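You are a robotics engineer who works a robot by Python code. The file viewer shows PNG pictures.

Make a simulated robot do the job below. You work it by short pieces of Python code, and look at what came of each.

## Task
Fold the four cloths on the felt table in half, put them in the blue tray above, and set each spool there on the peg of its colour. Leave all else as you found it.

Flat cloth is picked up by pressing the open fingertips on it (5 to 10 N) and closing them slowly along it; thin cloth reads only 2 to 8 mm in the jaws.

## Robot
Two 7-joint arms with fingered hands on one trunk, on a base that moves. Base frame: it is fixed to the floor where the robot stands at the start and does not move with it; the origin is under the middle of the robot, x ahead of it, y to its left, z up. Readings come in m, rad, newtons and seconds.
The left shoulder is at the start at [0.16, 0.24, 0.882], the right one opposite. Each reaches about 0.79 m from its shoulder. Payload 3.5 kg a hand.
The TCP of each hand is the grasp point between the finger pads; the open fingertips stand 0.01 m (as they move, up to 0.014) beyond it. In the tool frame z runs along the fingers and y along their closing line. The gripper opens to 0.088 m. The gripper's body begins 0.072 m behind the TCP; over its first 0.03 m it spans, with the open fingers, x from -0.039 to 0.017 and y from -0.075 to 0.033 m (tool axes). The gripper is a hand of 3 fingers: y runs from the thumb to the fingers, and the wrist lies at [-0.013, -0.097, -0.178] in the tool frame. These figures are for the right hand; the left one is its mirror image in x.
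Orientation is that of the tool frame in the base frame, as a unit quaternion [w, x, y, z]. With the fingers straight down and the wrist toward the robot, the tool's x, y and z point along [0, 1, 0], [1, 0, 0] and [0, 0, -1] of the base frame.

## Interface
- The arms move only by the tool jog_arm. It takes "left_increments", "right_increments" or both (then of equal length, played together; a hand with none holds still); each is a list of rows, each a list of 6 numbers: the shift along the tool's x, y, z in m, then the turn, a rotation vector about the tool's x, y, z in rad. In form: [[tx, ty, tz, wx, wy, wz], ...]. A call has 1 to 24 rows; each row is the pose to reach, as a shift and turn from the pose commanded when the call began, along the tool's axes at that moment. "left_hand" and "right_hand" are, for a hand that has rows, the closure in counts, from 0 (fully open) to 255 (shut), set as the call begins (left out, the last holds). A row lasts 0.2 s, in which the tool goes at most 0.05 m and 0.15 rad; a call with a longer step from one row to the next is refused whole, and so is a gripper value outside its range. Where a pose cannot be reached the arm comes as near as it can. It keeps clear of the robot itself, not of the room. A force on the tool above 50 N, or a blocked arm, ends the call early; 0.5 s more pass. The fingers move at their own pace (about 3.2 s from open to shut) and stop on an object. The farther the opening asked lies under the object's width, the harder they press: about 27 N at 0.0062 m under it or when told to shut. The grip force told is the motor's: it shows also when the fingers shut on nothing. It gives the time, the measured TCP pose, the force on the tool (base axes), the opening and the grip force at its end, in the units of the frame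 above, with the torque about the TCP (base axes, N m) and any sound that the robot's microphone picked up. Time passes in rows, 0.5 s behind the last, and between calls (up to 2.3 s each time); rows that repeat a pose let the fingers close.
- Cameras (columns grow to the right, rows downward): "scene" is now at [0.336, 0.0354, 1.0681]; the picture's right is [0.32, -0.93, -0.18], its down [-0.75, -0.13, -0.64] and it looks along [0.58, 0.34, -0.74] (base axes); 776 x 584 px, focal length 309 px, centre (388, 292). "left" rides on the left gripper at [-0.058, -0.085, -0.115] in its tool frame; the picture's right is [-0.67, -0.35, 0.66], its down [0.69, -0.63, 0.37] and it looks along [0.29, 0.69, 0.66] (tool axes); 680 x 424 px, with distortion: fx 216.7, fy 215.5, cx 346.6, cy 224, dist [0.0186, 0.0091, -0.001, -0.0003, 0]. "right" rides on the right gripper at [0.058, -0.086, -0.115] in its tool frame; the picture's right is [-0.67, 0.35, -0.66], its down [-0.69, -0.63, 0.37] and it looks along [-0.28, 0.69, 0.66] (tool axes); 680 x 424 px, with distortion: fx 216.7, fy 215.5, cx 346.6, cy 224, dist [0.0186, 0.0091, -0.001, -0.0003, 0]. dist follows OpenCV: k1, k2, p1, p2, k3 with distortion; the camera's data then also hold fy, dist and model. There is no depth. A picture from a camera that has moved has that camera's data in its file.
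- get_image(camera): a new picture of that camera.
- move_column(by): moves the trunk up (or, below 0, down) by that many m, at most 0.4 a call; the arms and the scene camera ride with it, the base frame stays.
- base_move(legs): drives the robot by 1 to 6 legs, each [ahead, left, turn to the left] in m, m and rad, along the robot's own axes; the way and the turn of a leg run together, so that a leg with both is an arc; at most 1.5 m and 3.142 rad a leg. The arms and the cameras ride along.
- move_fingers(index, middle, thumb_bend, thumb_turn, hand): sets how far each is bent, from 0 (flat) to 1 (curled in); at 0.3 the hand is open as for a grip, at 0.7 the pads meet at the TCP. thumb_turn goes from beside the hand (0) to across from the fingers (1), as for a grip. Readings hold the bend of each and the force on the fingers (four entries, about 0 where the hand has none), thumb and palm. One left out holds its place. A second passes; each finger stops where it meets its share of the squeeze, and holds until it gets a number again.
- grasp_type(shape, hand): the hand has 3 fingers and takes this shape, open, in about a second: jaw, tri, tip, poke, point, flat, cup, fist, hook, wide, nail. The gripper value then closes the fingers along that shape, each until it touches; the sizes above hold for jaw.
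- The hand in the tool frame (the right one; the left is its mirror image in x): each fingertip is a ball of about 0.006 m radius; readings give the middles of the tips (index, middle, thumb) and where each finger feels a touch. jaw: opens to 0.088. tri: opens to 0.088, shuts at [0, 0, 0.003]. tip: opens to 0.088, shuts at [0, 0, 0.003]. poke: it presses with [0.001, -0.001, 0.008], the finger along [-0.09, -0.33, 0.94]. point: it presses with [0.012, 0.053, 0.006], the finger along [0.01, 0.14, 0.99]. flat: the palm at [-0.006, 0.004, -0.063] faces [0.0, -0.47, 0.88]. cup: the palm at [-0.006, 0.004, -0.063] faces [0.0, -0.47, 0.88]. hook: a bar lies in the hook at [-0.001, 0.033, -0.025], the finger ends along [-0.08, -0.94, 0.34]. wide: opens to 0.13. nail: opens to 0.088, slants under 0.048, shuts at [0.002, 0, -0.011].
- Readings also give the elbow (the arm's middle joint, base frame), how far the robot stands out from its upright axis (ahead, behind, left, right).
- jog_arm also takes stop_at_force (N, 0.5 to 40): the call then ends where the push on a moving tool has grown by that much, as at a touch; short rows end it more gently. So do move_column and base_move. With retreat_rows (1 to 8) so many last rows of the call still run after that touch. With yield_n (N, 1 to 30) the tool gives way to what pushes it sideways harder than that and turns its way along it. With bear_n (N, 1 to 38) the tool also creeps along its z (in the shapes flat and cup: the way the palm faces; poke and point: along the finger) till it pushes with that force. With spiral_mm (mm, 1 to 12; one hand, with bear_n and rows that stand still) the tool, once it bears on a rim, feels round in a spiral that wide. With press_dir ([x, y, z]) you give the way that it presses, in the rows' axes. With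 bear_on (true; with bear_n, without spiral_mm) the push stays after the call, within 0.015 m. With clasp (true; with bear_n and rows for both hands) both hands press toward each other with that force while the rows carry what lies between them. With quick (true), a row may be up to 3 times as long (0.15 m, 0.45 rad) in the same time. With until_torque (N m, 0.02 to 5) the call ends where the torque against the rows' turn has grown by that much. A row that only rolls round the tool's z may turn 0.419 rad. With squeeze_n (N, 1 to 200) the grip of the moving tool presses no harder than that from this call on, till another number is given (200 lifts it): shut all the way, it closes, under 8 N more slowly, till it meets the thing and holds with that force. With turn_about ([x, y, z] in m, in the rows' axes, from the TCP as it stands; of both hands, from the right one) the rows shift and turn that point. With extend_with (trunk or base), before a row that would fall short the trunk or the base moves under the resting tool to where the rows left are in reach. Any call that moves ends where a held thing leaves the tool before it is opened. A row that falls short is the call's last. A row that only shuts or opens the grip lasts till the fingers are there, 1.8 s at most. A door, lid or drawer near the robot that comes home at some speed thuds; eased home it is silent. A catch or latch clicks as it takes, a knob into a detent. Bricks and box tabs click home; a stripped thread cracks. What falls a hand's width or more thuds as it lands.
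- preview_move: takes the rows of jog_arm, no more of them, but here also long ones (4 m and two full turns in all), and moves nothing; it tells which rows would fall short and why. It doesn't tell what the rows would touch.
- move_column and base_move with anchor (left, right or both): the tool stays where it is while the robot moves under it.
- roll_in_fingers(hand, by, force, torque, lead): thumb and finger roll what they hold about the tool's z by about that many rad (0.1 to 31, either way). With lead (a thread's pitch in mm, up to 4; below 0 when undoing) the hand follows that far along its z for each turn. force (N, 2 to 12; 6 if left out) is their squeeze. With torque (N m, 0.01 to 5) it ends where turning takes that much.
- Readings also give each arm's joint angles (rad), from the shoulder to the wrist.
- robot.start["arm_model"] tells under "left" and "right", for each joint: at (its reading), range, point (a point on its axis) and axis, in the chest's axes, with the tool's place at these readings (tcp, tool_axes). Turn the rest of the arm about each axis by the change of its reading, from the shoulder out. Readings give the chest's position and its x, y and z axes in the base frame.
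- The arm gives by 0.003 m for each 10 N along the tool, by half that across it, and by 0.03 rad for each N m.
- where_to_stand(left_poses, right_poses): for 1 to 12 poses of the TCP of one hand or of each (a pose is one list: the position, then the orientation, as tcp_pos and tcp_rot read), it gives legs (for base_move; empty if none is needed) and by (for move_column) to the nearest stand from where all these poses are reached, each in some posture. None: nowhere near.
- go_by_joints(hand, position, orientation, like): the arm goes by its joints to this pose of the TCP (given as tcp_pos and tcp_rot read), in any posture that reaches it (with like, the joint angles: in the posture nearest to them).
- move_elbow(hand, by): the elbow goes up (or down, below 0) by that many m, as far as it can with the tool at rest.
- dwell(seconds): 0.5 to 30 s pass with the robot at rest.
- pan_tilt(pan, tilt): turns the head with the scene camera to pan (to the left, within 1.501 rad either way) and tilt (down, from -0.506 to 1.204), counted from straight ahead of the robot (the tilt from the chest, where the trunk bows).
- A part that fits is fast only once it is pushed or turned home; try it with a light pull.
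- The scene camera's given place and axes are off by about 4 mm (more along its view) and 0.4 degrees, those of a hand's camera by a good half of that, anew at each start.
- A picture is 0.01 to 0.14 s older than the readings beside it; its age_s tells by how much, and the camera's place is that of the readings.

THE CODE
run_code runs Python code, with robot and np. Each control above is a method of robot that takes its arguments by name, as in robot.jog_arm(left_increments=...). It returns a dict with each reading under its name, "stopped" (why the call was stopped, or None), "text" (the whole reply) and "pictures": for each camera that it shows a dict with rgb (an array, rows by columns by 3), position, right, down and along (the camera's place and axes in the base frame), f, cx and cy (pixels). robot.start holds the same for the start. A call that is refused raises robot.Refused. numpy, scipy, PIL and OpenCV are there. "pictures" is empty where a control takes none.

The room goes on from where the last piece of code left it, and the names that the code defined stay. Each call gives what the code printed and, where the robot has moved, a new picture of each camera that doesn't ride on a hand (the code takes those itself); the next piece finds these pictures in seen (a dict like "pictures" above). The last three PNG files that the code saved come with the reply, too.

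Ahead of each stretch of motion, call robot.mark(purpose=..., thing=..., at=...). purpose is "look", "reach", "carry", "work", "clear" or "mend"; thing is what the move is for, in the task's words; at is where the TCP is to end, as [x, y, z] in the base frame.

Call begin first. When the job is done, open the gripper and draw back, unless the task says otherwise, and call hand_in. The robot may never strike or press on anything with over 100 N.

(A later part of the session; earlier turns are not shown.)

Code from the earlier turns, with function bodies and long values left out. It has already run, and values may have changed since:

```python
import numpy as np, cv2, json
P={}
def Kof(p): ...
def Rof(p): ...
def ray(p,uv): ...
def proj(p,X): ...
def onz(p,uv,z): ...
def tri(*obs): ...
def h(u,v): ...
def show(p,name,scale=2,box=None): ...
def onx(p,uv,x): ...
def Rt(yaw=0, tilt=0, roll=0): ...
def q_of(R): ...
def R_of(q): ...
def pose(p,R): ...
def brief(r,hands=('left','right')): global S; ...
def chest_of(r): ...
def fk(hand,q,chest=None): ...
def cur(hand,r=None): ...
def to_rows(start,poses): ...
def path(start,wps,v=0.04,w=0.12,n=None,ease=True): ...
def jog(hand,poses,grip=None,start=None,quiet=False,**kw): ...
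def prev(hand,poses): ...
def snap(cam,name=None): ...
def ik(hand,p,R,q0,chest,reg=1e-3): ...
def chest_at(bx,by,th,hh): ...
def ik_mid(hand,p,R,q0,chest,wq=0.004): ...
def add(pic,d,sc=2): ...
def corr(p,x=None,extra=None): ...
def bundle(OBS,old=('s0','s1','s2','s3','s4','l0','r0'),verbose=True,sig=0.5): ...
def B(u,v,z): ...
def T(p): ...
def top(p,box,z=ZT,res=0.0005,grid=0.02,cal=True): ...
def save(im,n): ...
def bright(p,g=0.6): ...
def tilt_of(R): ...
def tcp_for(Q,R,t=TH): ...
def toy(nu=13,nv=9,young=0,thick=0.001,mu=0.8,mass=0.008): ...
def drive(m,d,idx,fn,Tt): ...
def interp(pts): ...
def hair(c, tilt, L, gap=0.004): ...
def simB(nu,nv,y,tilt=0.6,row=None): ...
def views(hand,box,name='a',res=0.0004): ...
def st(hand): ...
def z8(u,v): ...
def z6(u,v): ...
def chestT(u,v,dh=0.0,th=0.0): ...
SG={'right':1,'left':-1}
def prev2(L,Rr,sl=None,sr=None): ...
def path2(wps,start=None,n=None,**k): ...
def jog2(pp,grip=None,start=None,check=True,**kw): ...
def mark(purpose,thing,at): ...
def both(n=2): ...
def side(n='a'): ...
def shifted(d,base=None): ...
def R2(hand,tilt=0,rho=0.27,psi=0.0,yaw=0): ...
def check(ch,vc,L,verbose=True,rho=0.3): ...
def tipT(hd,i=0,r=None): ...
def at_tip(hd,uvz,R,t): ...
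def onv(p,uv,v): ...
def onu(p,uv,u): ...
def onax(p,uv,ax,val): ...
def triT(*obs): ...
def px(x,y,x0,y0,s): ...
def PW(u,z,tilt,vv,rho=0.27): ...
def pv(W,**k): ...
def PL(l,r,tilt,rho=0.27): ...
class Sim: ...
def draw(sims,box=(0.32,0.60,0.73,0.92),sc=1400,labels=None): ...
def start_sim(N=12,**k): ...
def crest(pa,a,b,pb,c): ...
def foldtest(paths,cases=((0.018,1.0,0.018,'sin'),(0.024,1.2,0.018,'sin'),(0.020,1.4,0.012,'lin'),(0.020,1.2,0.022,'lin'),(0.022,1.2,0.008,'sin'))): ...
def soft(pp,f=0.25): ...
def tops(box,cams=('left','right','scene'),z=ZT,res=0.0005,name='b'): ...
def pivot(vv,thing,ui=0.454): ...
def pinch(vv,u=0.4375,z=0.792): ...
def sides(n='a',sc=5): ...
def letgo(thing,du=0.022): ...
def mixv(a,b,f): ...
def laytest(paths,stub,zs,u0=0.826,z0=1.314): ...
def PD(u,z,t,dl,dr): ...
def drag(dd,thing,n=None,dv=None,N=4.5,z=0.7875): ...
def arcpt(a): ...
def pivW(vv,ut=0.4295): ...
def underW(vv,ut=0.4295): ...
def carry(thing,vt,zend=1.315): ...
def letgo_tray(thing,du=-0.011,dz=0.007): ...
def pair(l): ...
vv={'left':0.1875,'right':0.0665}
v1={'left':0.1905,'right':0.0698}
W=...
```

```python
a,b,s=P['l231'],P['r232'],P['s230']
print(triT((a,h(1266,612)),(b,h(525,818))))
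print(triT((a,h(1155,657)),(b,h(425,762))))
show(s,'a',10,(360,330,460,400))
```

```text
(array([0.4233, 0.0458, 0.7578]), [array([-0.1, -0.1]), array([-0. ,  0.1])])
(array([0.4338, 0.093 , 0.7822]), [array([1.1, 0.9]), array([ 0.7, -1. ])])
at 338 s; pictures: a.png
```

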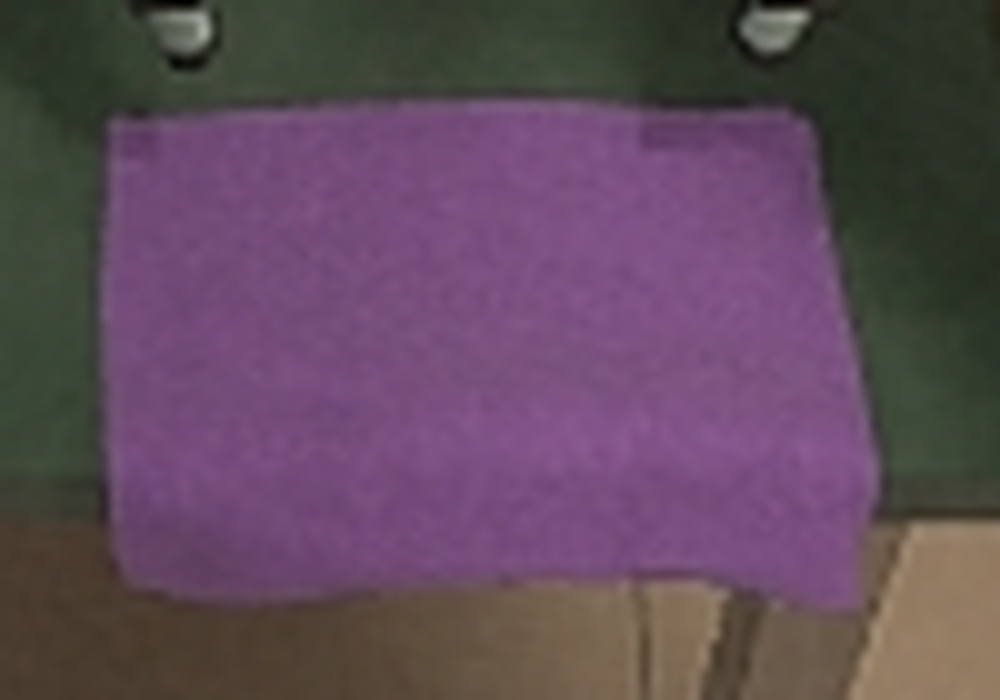

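```python
vv={'left':0.1895,'right':0.068}
IX2=np.array([0,0.0318,0.0025]);TB2=np.array([0,-0.0325,0.002])
W=[{hd:at_tip(hd,(0.478,vv[hd],0.822),R2(hd,0.15),IX2) for hd in SG},
   {hd:at_tip(hd,(0.453,vv[hd],0.802),R2(hd,0.6),IX2) for hd in SG},
   {hd:at_tip(hd,(0.454,vv[hd],0.7965),R2(hd,1.0),IX2) for hd in SG},
   {hd:at_tip(hd,(0.4295,vv[hd],0.7395),R2(hd,1.1),TB2) for hd in SG}]
print(pv(W,w=0.115))
mark('reach','purple cloth',W[-1]['right'][0])
r=jog2(path2(W,w=0.115),grip=112)
for hd in SG: print(hd,tipT(hd,0),tipT(hd,2))
a=snap('left');b=snap('right');show(np.hstack([bright(a)[100:240,420:600],bright(b)[100:240,80:260]]),'b',5)
show(np.vstack([bright(a),bright(b)]),'a',2)
```

```text
(15, 'ok')
t 341.0 stopped None base [0.015, 0.1674, 0.053] chest [0.0161, 0.1674, 1.1839]
  left pos [0.432, 0.2127, 0.7695] rot [0.44, 0.633, 0.562, 0.299] F [-0.9, -2.9, 0.3] w 0.0496 gf 0.1 elbow [0.111, 0.484, 0.895]
    q [0.288, 0.342, -1.182, 1.415, -1.377, -1.274, 2.623] ff [0.1, 0.0, 0.1, 0.1, 0.0, 0.0] tips [[-0.0001, 0.0298, 0.0035], [0.0069, -0.0032, -0.0397], [-0.0005, -0.031, 0.0032]]
  right pos [0.4389, 0.0897, 0.7687] rot [0.274, 0.527, 0.662, 0.457] F [2.3, 2.8, -0.1] w 0.048 gf 0.1 elbow [0.059, -0.153, 0.89]
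    q [-0.012, 0.339, -0.731, 1.506, -1.991, -0.862, 2.794] ff [0.0, 0.0, 0.0, 0.0, 0.1, 0.0] tips [[-0.0003, 0.0307, 0.0031], [-0.0067, -0.0034, -0.0393], [-0.001, -0.031, 0.0014]]
  > left joints allow a turn about the tool's z of: [3.142, -0.873]
  > right joints allow a turn about the tool's z of: [0.873, -2.618]
  bend [0.47, 0.93, 0.47, 1.0] T [0.4423 0.1904 0.7695] Fm None tq [0.24, 0.06, 0.57] tilt/roll/yaw [ 1.105 -0.116 -0.008]
  bend [0.47, 0.93, 0.49, 1.0] T [0.4429 0.0672 0.7687] Fm None tq [0.28, -0.27, -0.02] tilt/roll/yaw [1.106 0.119 0.009]
right [0.4594 0.0679 0.7948] [0.4305 0.0665 0.7403]
left [0.4587 0.1893 0.7946] [0.431  0.1892 0.7405]
saved l233
saved r234
at 341 s; pictures: scene, b.png, a.png
```

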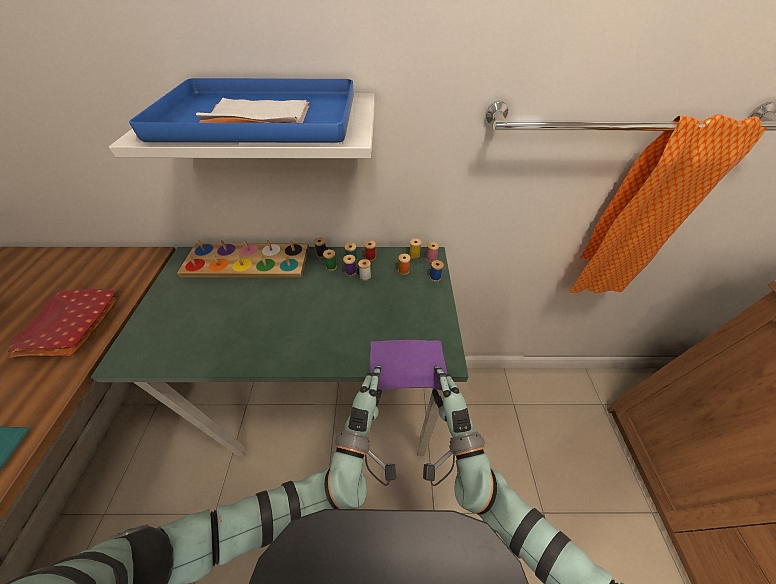

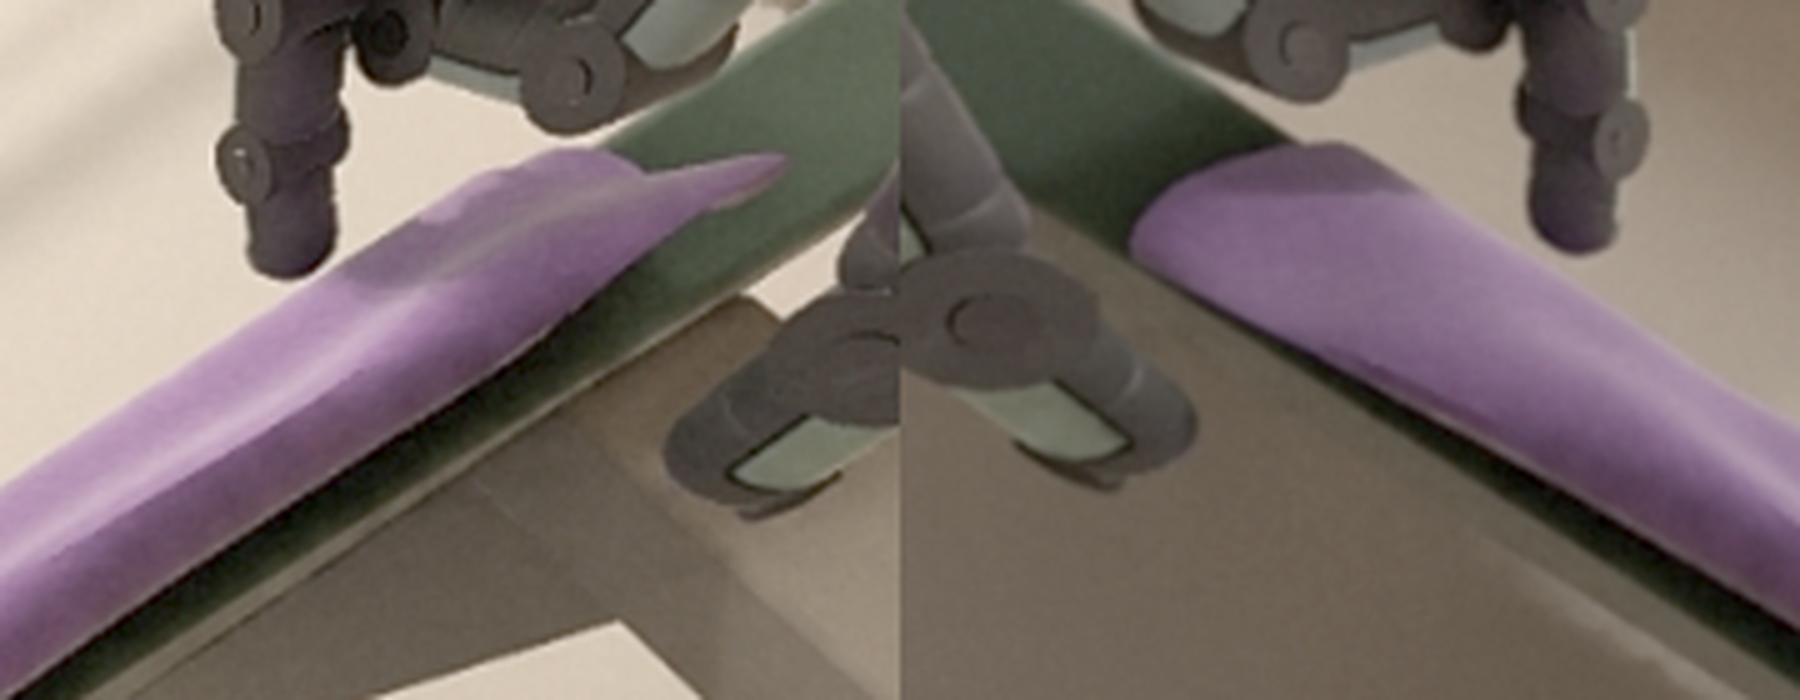

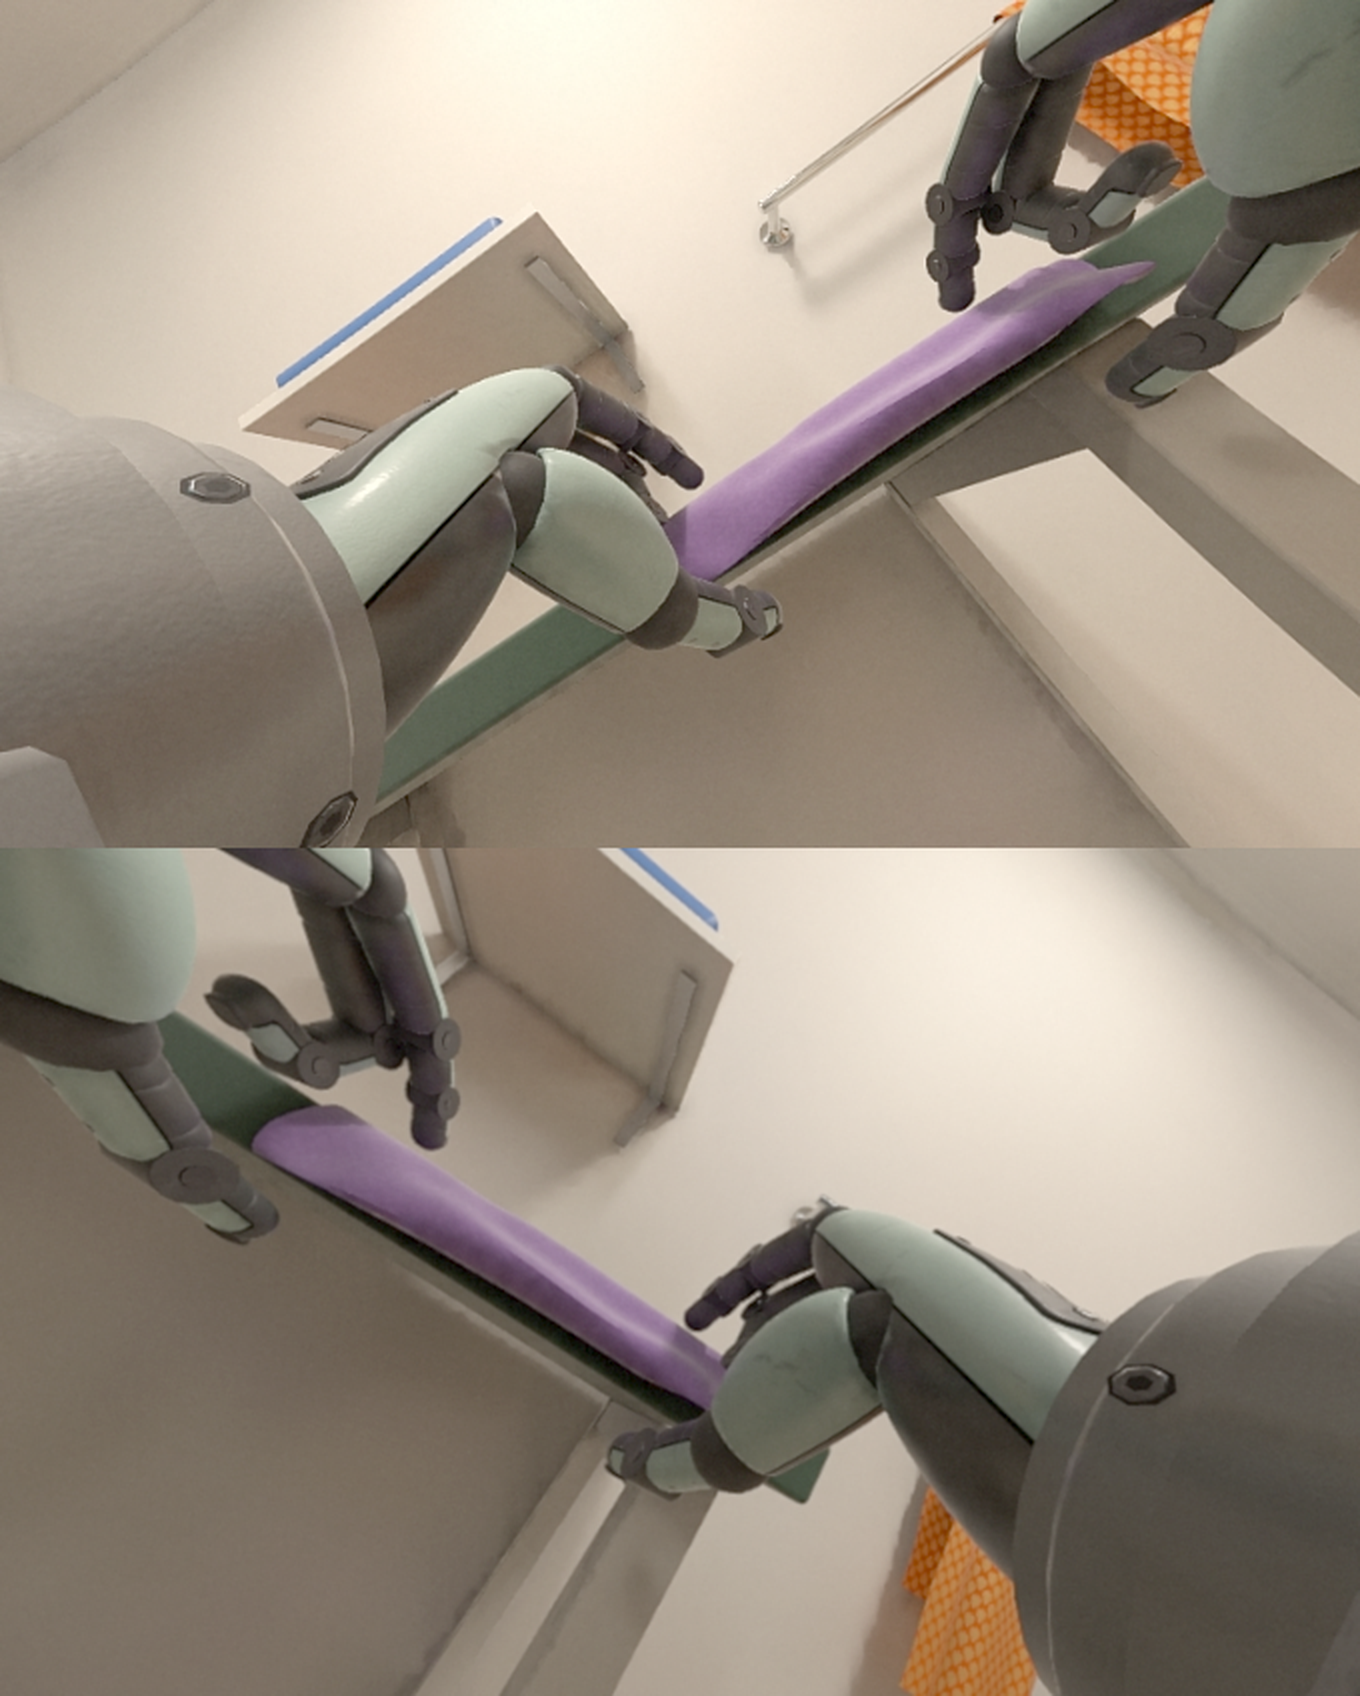

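```python
a,b=P['l233'],P['r234']
f=lambda x,y:(80+(x-900)/5-0.4,100+y/5-0.4)
print([onax(b,f(*q),1,0.2105) for q in[(1132,245),(1150,205),(1200,170),(1270,148),(1330,143)]])
print([onax(b,f(1250,320),1,v) for v in (0.18,0.19,0.2)])
print('slab',[onax(b,f(1100,240),2,0.756),onax(b,f(1200,75),2,0.779)])
g=lambda x,y:(420+x/5-0.4,100+y/5-0.4)
print([onax(a,g(*q),1,0.046) for q in[(790,158),(640,175),(600,150)]],[onax(a,g(600,290),1,v) for v in (0.06,0.068,0.08)])
```

```text
[array([0.4414, 0.2105, 0.7567]), array([0.4388, 0.2105, 0.7615]), array([0.4393, 0.2105, 0.7682]), array([0.443 , 0.2105, 0.7758]), array([0.4482, 0.2105, 0.7817])]
[array([0.4187, 0.18  , 0.7553]), array([0.4329, 0.19  , 0.7561]), array([0.447 , 0.2   , 0.7569])]
slab [array([0.4564, 0.2253, 0.756 ]), array([0.4448, 0.2234, 0.779 ])]
[array([0.428 , 0.046 , 0.7609]), array([0.4411, 0.046 , 0.77  ]), array([0.442 , 0.046 , 0.7755])] [array([0.4394, 0.06  , 0.7608]), array([0.4282, 0.068 , 0.7599]), array([0.4114, 0.08  , 0.7585])]
at 341 s; pictures: none, as the robot has not moved
```

```python
vv={'left':0.187,'right':0.068}
off={'left':[(0.0042,0.002),(0.0042,0.0062),(0.0016,0.0125),(-0.0025,0.019),(-0.005,0.024),(-0.0066,0.0255)],
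     'right':[(0.003,0.002),(0.003,0.0068),(0.001,0.013),(-0.003,0.0195),(-0.0055,0.0245),(-0.007,0.0262)]}
pp={}
for hd in SG:
    c=T(cur(hd)[0]); R=R2(hd,1.1)
    pp[hd]=[(B(c[0]+a_,vv[hd],c[2]+b_),R) for a_,b_ in off[hd]]
    pp[hd]+=[pp[hd][-1]]*8
mark('reach','purple cloth',pp['right'][-1][0])
r=jog2(pp,grip=255,squeeze_n=7)
for hd in SG: print(hd,tipT(hd,0),tipT(hd,2))
a,b=sides()
```

```text
t 344.3 stopped None base [0.015, 0.1674, 0.053] chest [0.0157, 0.1675, 1.1839]
  left pos [0.4259, 0.2094, 0.7949] rot [0.437, 0.634, 0.565, 0.295] F [-1.9, -2.8, -0.6] w 0.0 gf 6.9 elbow [0.105, 0.495, 0.897]
    q [0.267, 0.375, -1.169, 1.555, -1.328, -1.239, 2.496] ff [0.0, 0.1, 0.1, 0.0, 0.1, 0.0] tips [[-0.0027, 0.0033, 0.0039], [0.0072, -0.003, -0.0467], [0.0002, -0.0075, 0.0037]]
  right pos [0.4317, 0.09, 0.7944] rot [0.273, 0.533, 0.661, 0.452] F [2.8, 3.0, -1.7] w 0.0 gf 6.5 elbow [0.041, -0.157, 0.892]
    q [-0.07, 0.347, -0.703, 1.649, -1.95, -0.771, 2.655] ff [0.1, 0.0, 0.1, 0.0, 0.0, 0.0] tips [[0.0011, 0.0042, 0.0037], [-0.0061, -0.0025, -0.0449], [0.0005, -0.007, 0.0044]]
  > left joints allow a turn about the tool's z of: [3.142, -1.047]
  > right joints allow a turn about the tool's z of: [0.873, -2.618]
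  bend [0.7, 0.99, 0.7, 1.0] T [0.436  0.1874 0.7949] Fm [-1.93, -2.89, -0.6] tq [0.22, -0.09, 0.45] tilt/roll/yaw [ 1.093 -0.12  -0.005]
  bend [0.67, 0.97, 0.7, 1.0] T [0.4357 0.0679 0.7944] Fm [2.84, 3.02, -1.7] tq [0.35, -0.46, -0.11] tilt/roll/yaw [ 1.095  0.121 -0.001]
right [0.4406 0.0699 0.7966] [0.4362 0.0695 0.7863]
left [0.4402 0.1838 0.7964] [0.4358 0.1866 0.7866]
saved l235
saved r236
at 344 s; pictures: scene, a.png
```

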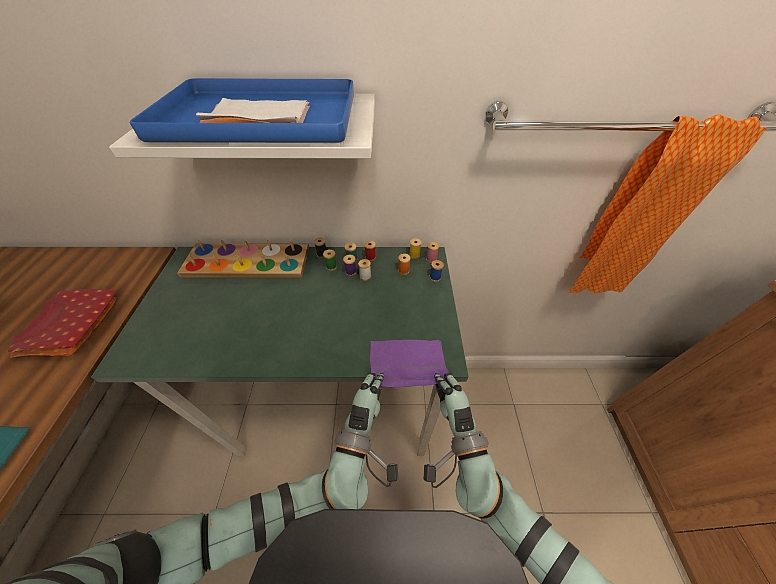

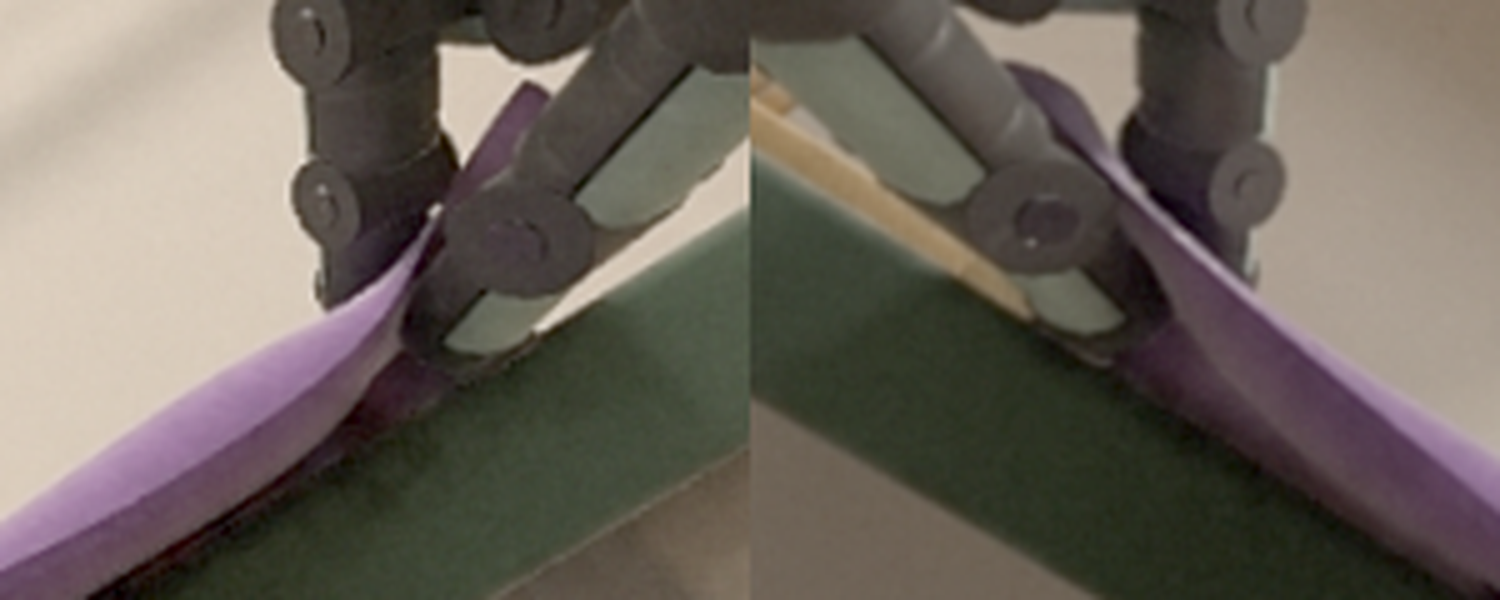

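```python
v0={hd:T(cur(hd)[0])[1] for hd in SG}
W=[PW(0.445,0.85,0.88,v0),PW(0.49,0.99,0.62,v0)]
print(pv(W,n=9))
mark('carry','purple cloth',B(0.72,0.3445,1.22))
r=jog2(path2(W,n=9))
r=brief(robot.base_move(legs=[[0.0135,0.238,0]]))
print(T(np.r_[S['robot x, y, heading'][:2],0]))
for hd in SG: st(hd)
a,b=both()
```

```text
(9, 'ok')
t 346.7 stopped None base [0.015, 0.1674, 0.053] chest [0.017, 0.1674, 1.1841]
  left pos [0.4795, 0.212, 0.9904] rot [0.305, 0.681, 0.653, 0.131] F [-0.8, -2.5, -0.7] w 0.0 gf 6.7 elbow [0.183, 0.479, 0.919]
    q [0.49, 0.319, -0.726, 2.244, 0.099, -1.534, 1.44] ff [0.0, 0.0, 0.0, 0.0, 0.0, 0.0] tips [[-0.0027, 0.0033, 0.0039], [0.007, -0.0026, -0.0493], [0.001, -0.0067, 0.0026]]
  right pos [0.4861, 0.0918, 0.9912] rot [0.115, 0.621, 0.711, 0.309] F [1.0, 2.5, -1.8] w 0.0 gf 7.2 elbow [0.155, -0.146, 0.9]
    q [0.274, 0.326, -0.431, 2.358, 0.239, -1.367, 1.103] ff [0.1, 0.1, 0.0, 0.1, 0.1, 0.0] tips [[0.0011, 0.0042, 0.0037], [-0.0069, -0.0026, -0.0489], [0.0005, -0.007, 0.0044]]
  > left joints allow a turn about the tool's z of: [3.491, -0.524]
  > right joints allow a turn about the tool's z of: [0.524, -1.396]
  bend [0.7, 1.0, 0.7, 1.0] T [0.4897 0.1873 0.9904] Fm None tq [0.1, -0.16, 0.29] tilt/roll/yaw [ 0.626 -0.222 -0.003]
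  bend [0.67, 1.0, 0.7, 1.0] T [0.4901 0.0669 0.9912] Fm None tq [0.17, -0.27, -0.03] tilt/roll/yaw [ 0.622  0.222 -0.005]
t 348.9 stopped None base [0.0158, 0.4042, 0.054] chest [0.0172, 0.4072, 1.1841]
  left pos [0.4794, 0.4531, 0.9901] rot [0.302, 0.68, 0.656, 0.13] F [-0.2, -2.4, 0.5] w 0.0 gf 6.9 elbow [0.182, 0.717, 0.919]
    q [0.49, 0.314, -0.721, 2.244, 0.112, -1.545, 1.436] ff [0.1, 0.1, 0.1, 0.1, 0.0, 0.1] tips [[-0.0032, 0.003, 0.0036], [0.007, -0.0026, -0.0493], [0.001, -0.0067, 0.0026]]
  right pos [0.4864, 0.3333, 0.9907] rot [0.115, 0.62, 0.712, 0.31] F [0.7, 1.5, -1.1] w 0.0 gf 7.2 elbow [0.155, 0.094, 0.9]
    q [0.271, 0.325, -0.435, 2.356, 0.23, -1.363, 1.103] ff [0.0, 0.1, 0.0, 0.0, 0.0, 0.0] tips [[0.0011, 0.0042, 0.0037], [-0.0069, -0.0026, -0.0489], [0.0005, -0.007, 0.0044]]
[0.0364 0.4029 0.    ]
  bend [0.67, 1.0, 0.7, 1.0] T [0.5028 0.3081 0.9907] Fm None tq [0.24, -0.3, 0.03] tilt/roll/yaw [ 0.623  0.222 -0.002]
  bend [0.7, 1.0, 0.7, 1.0] T [0.5019 0.4281 0.9901] Fm None tq [0.34, 0.0, 0.41] tilt/roll/yaw [ 0.62  -0.221  0.001]
saved l237
saved r238
at 349 s; pictures: scene, a.png
```

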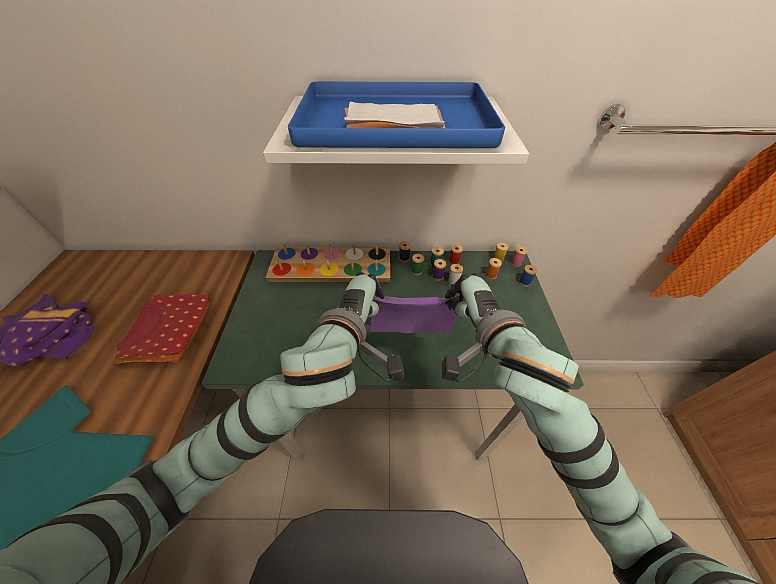

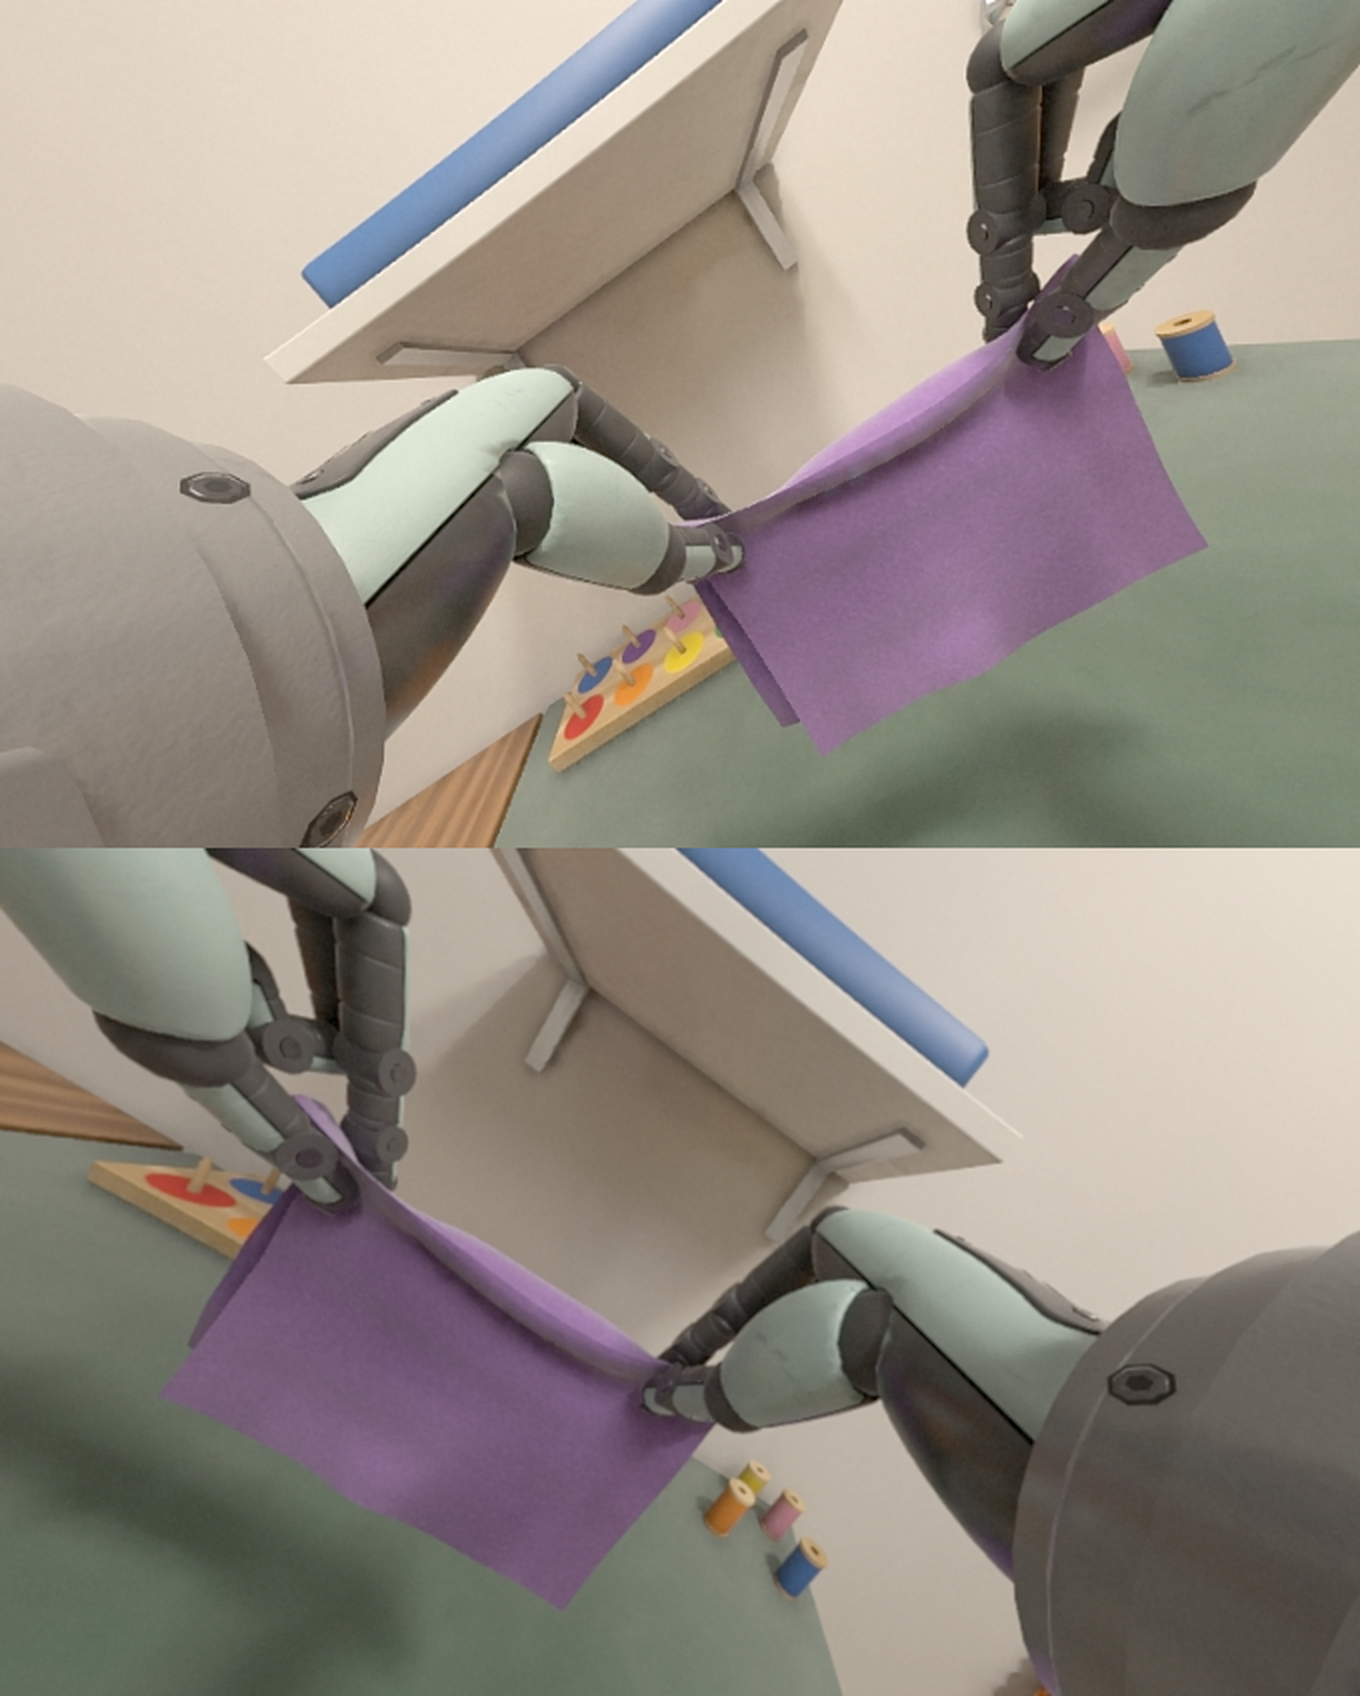

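```python
a,b=P['l237'],P['r238']
print(triT((a,h(822,757)),(b,h(160,545))),triT((a,h(1207,546)),(b,h(563,763))),triT((a,h(783,727)),(b,h(187,497))))
v0={hd:T(cur(hd)[0])[1] for hd in SG}; vt={'left':0.464,'right':0.344}
W=[PW(0.515,1.15,0.6,mixv(v0,vt,0.6)),PW(0.56,1.325,0.7,vt),PW(0.68,1.363,0.8,vt),PW(0.79,1.342,0.85,vt),PW(0.826,1.322,0.85,vt)]
pp=path2(W,n=18)
print(max(round(float(np.linalg.norm(b_[0]-a_[0])),3) for a_,b_ in zip(pp['left'][:-1],pp['left'][1:])),pv(W,n=18))
mark('carry','purple cloth',B(0.72,0.344,1.22))
r=jog2(pp)
a,b=both()
```

```text
(array([0.5025, 0.4468, 0.8846]), [array([0.2, 0.3]), array([ 0.4, -0.3])]) (array([0.5097, 0.2841, 0.8761]), [array([0.3, 0.2]), array([ 0.1, -0.2])]) (array([0.5136, 0.4557, 0.8948]), [array([-0., -0.]), array([-0.,  0.])])
0.046 (18, 'ok')
t 353.9 stopped None base [0.0158, 0.404, 0.052] chest [0.0201, 0.4061, 1.1841]
  left pos [0.8012, 0.5049, 1.3218] rot [0.372, 0.663, 0.614, 0.212] F [-1.0, -2.2, -0.3] w 0.0 gf 6.5 elbow [0.365, 0.642, 1.226]
    q [1.677, 0.333, -0.344, 0.724, 0.55, -0.773, 0.745] ff [0.0, 0.1, 0.1, 0.1, 0.0, 0.0] tips [[-0.0032, 0.003, 0.0036], [0.007, -0.0026, -0.0493], [0.001, -0.0067, 0.0026]]
  right pos [0.8076, 0.3848, 1.3212] rot [0.193, 0.583, 0.692, 0.38] F [1.2, 3.4, -1.7] w 0.0 gf 7.3 elbow [0.389, 0.205, 1.223]
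    q [1.663, 0.342, -0.328, 0.745, 0.541, -0.799, 0.752] ff [0.1, 0.0, 0.0, 0.0, 0.1, 0.1] tips [[0.0011, 0.0042, 0.0037], [-0.0069, -0.0026, -0.0489], [0.0005, -0.007, 0.0044]]
  > left joints allow a turn about the tool's z of: [0.175, -0.698]
  > right joints allow a turn about the tool's z of: [0.698, -0.175]
  bend [0.7, 1.0, 0.7, 1.0] T [0.8259 0.4634 1.3218] Fm None tq [0.02, -0.05, 0.29] tilt/roll/yaw [ 0.854 -0.177 -0.004]
  bend [0.67, 1.0, 0.7, 1.0] T [0.8262 0.3431 1.3212] Fm None tq [0.19, -0.43, -0.13] tilt/roll/yaw [ 0.849  0.177 -0.003]
saved l239
saved r240
at 354 s; pictures: scene, a.png
```

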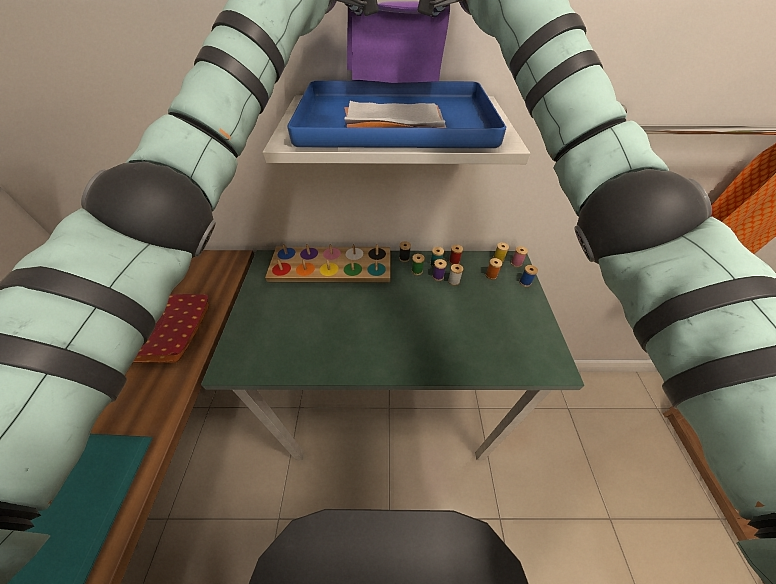

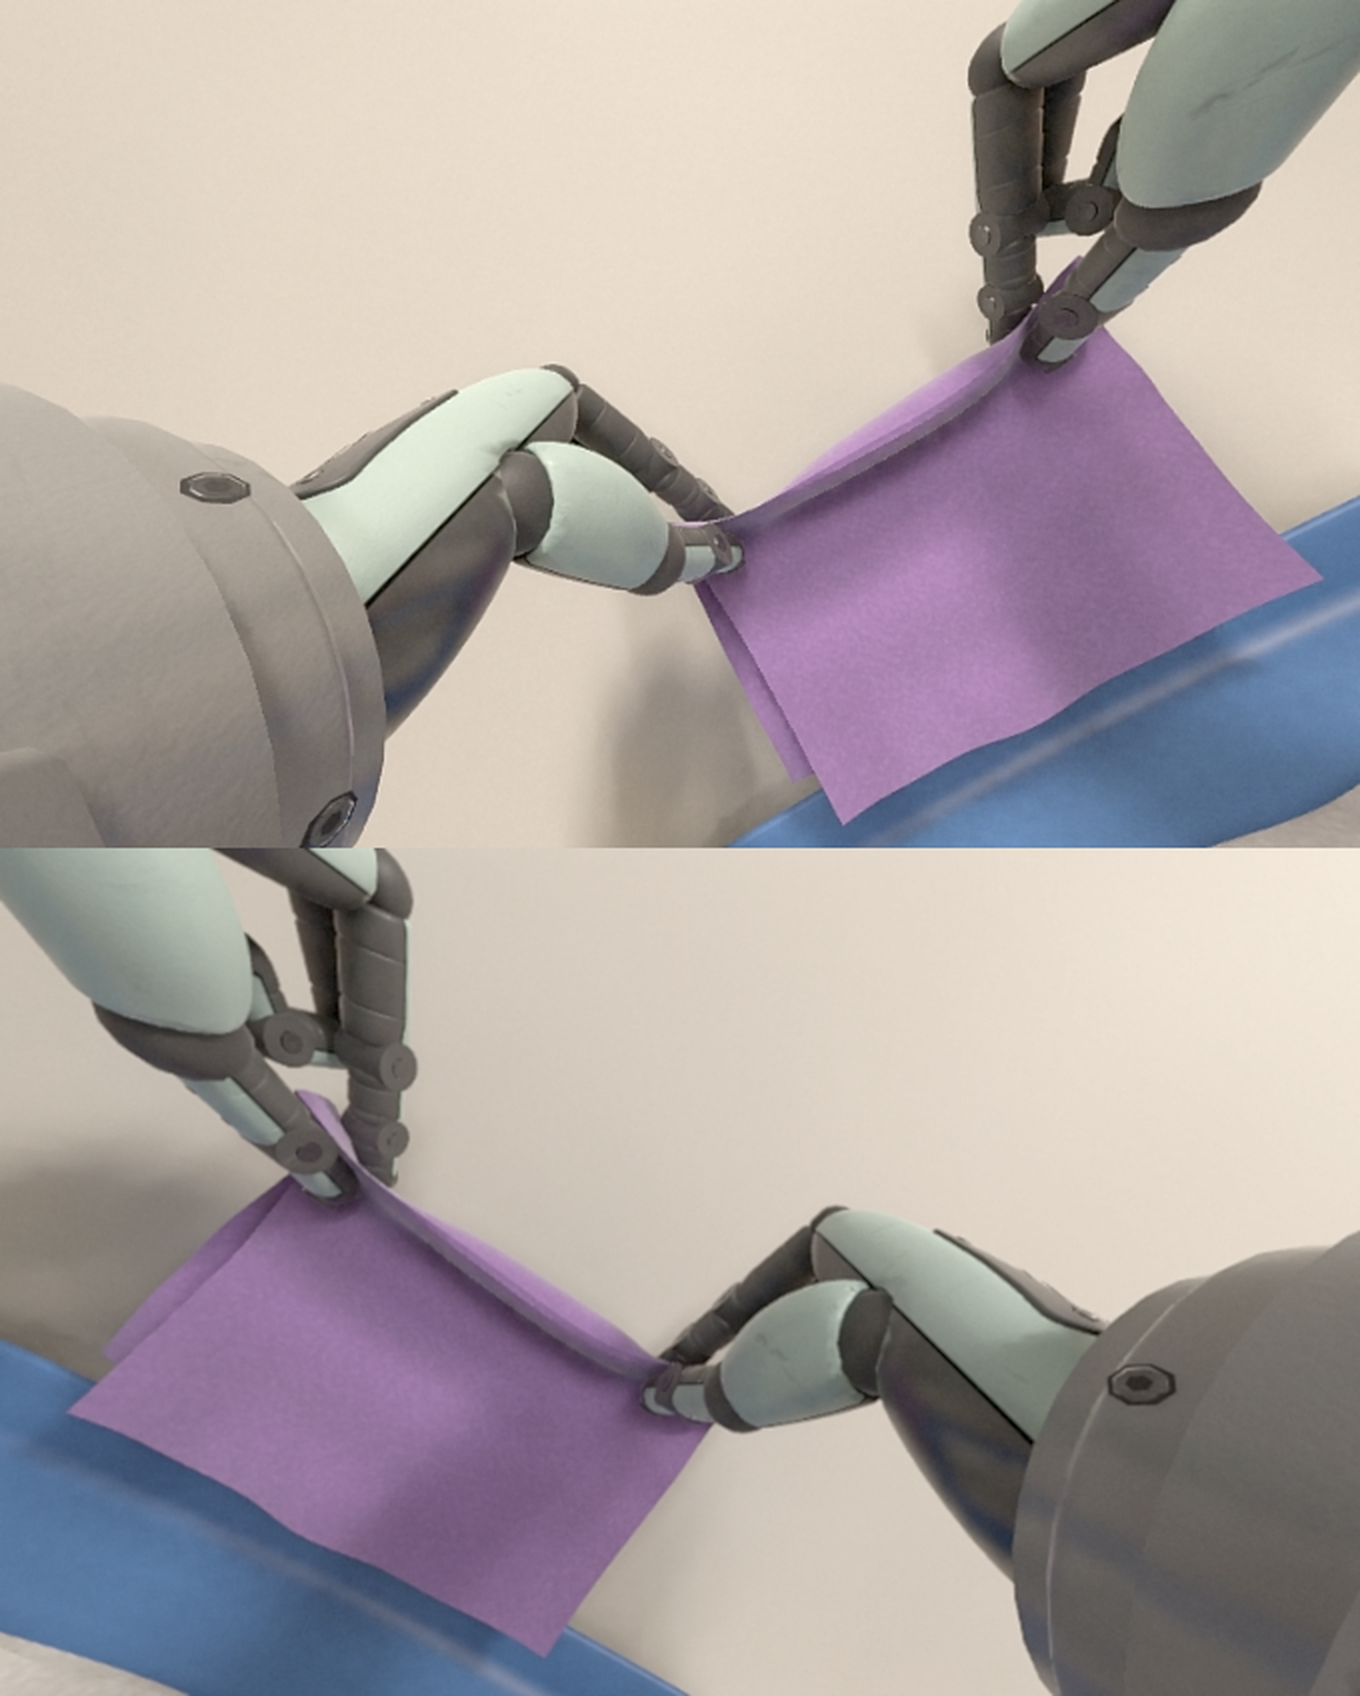

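```python
a,b=P['l239'],P['r240']
print(triT((a,h(843,826)),(b,h(68,565))),triT((a,h(1323,578)),(b,h(546,809))),triT((a,h(792,780)),(b,h(103,510))),sep='\n')
s=snap('scene'); show(s,'a',6,(280,60,520,160))
print([ (k,p['S']['time_s']) for k,p in P.items() if 'S' in p and 285<p['S']['time_s']<312])
```

```text
(array([0.8295, 0.484 , 1.2136]), [array([-1.6, -3.5]), array([-5. ,  2.7])])
(array([0.8279, 0.3235, 1.2149]), [array([-4.9, -3. ]), array([-1.8,  3.5])])
(array([0.8404, 0.4943, 1.2252]), [array([-0.4, -0.8]), array([-1.1,  0.6])])
saved s241
[('l180', 285.5), ('r181', 285.5), ('s182', 285.5), ('l183', 289.5), ('r184', 289.5), ('l185', 292.5), ('r186', 292.5), ('l187', 299.1), ('r188', 299.1), ('l189', 303.0), ('r190', 303.0), ('l191', 306.7), ('r192', 306.7), ('s193', 306.7)]
at 357 s; pictures: a.png
```

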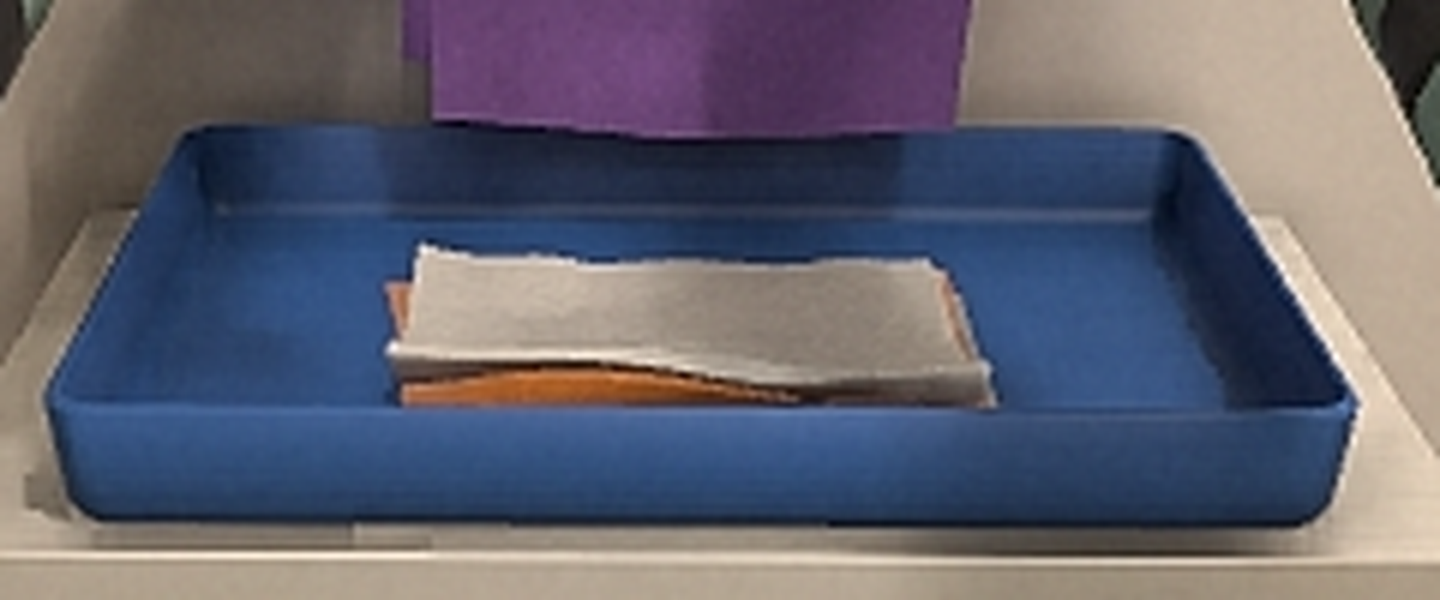

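```python
a,b=both()
show(np.vstack([np.hstack([bright(P['l189']),bright(P['r190'])]),np.hstack([bright(P['l191']),bright(P['r192'])])]),'b',1.4)
```

```text
saved l242
saved r243
at 358 s; pictures: a.png, b.png
```

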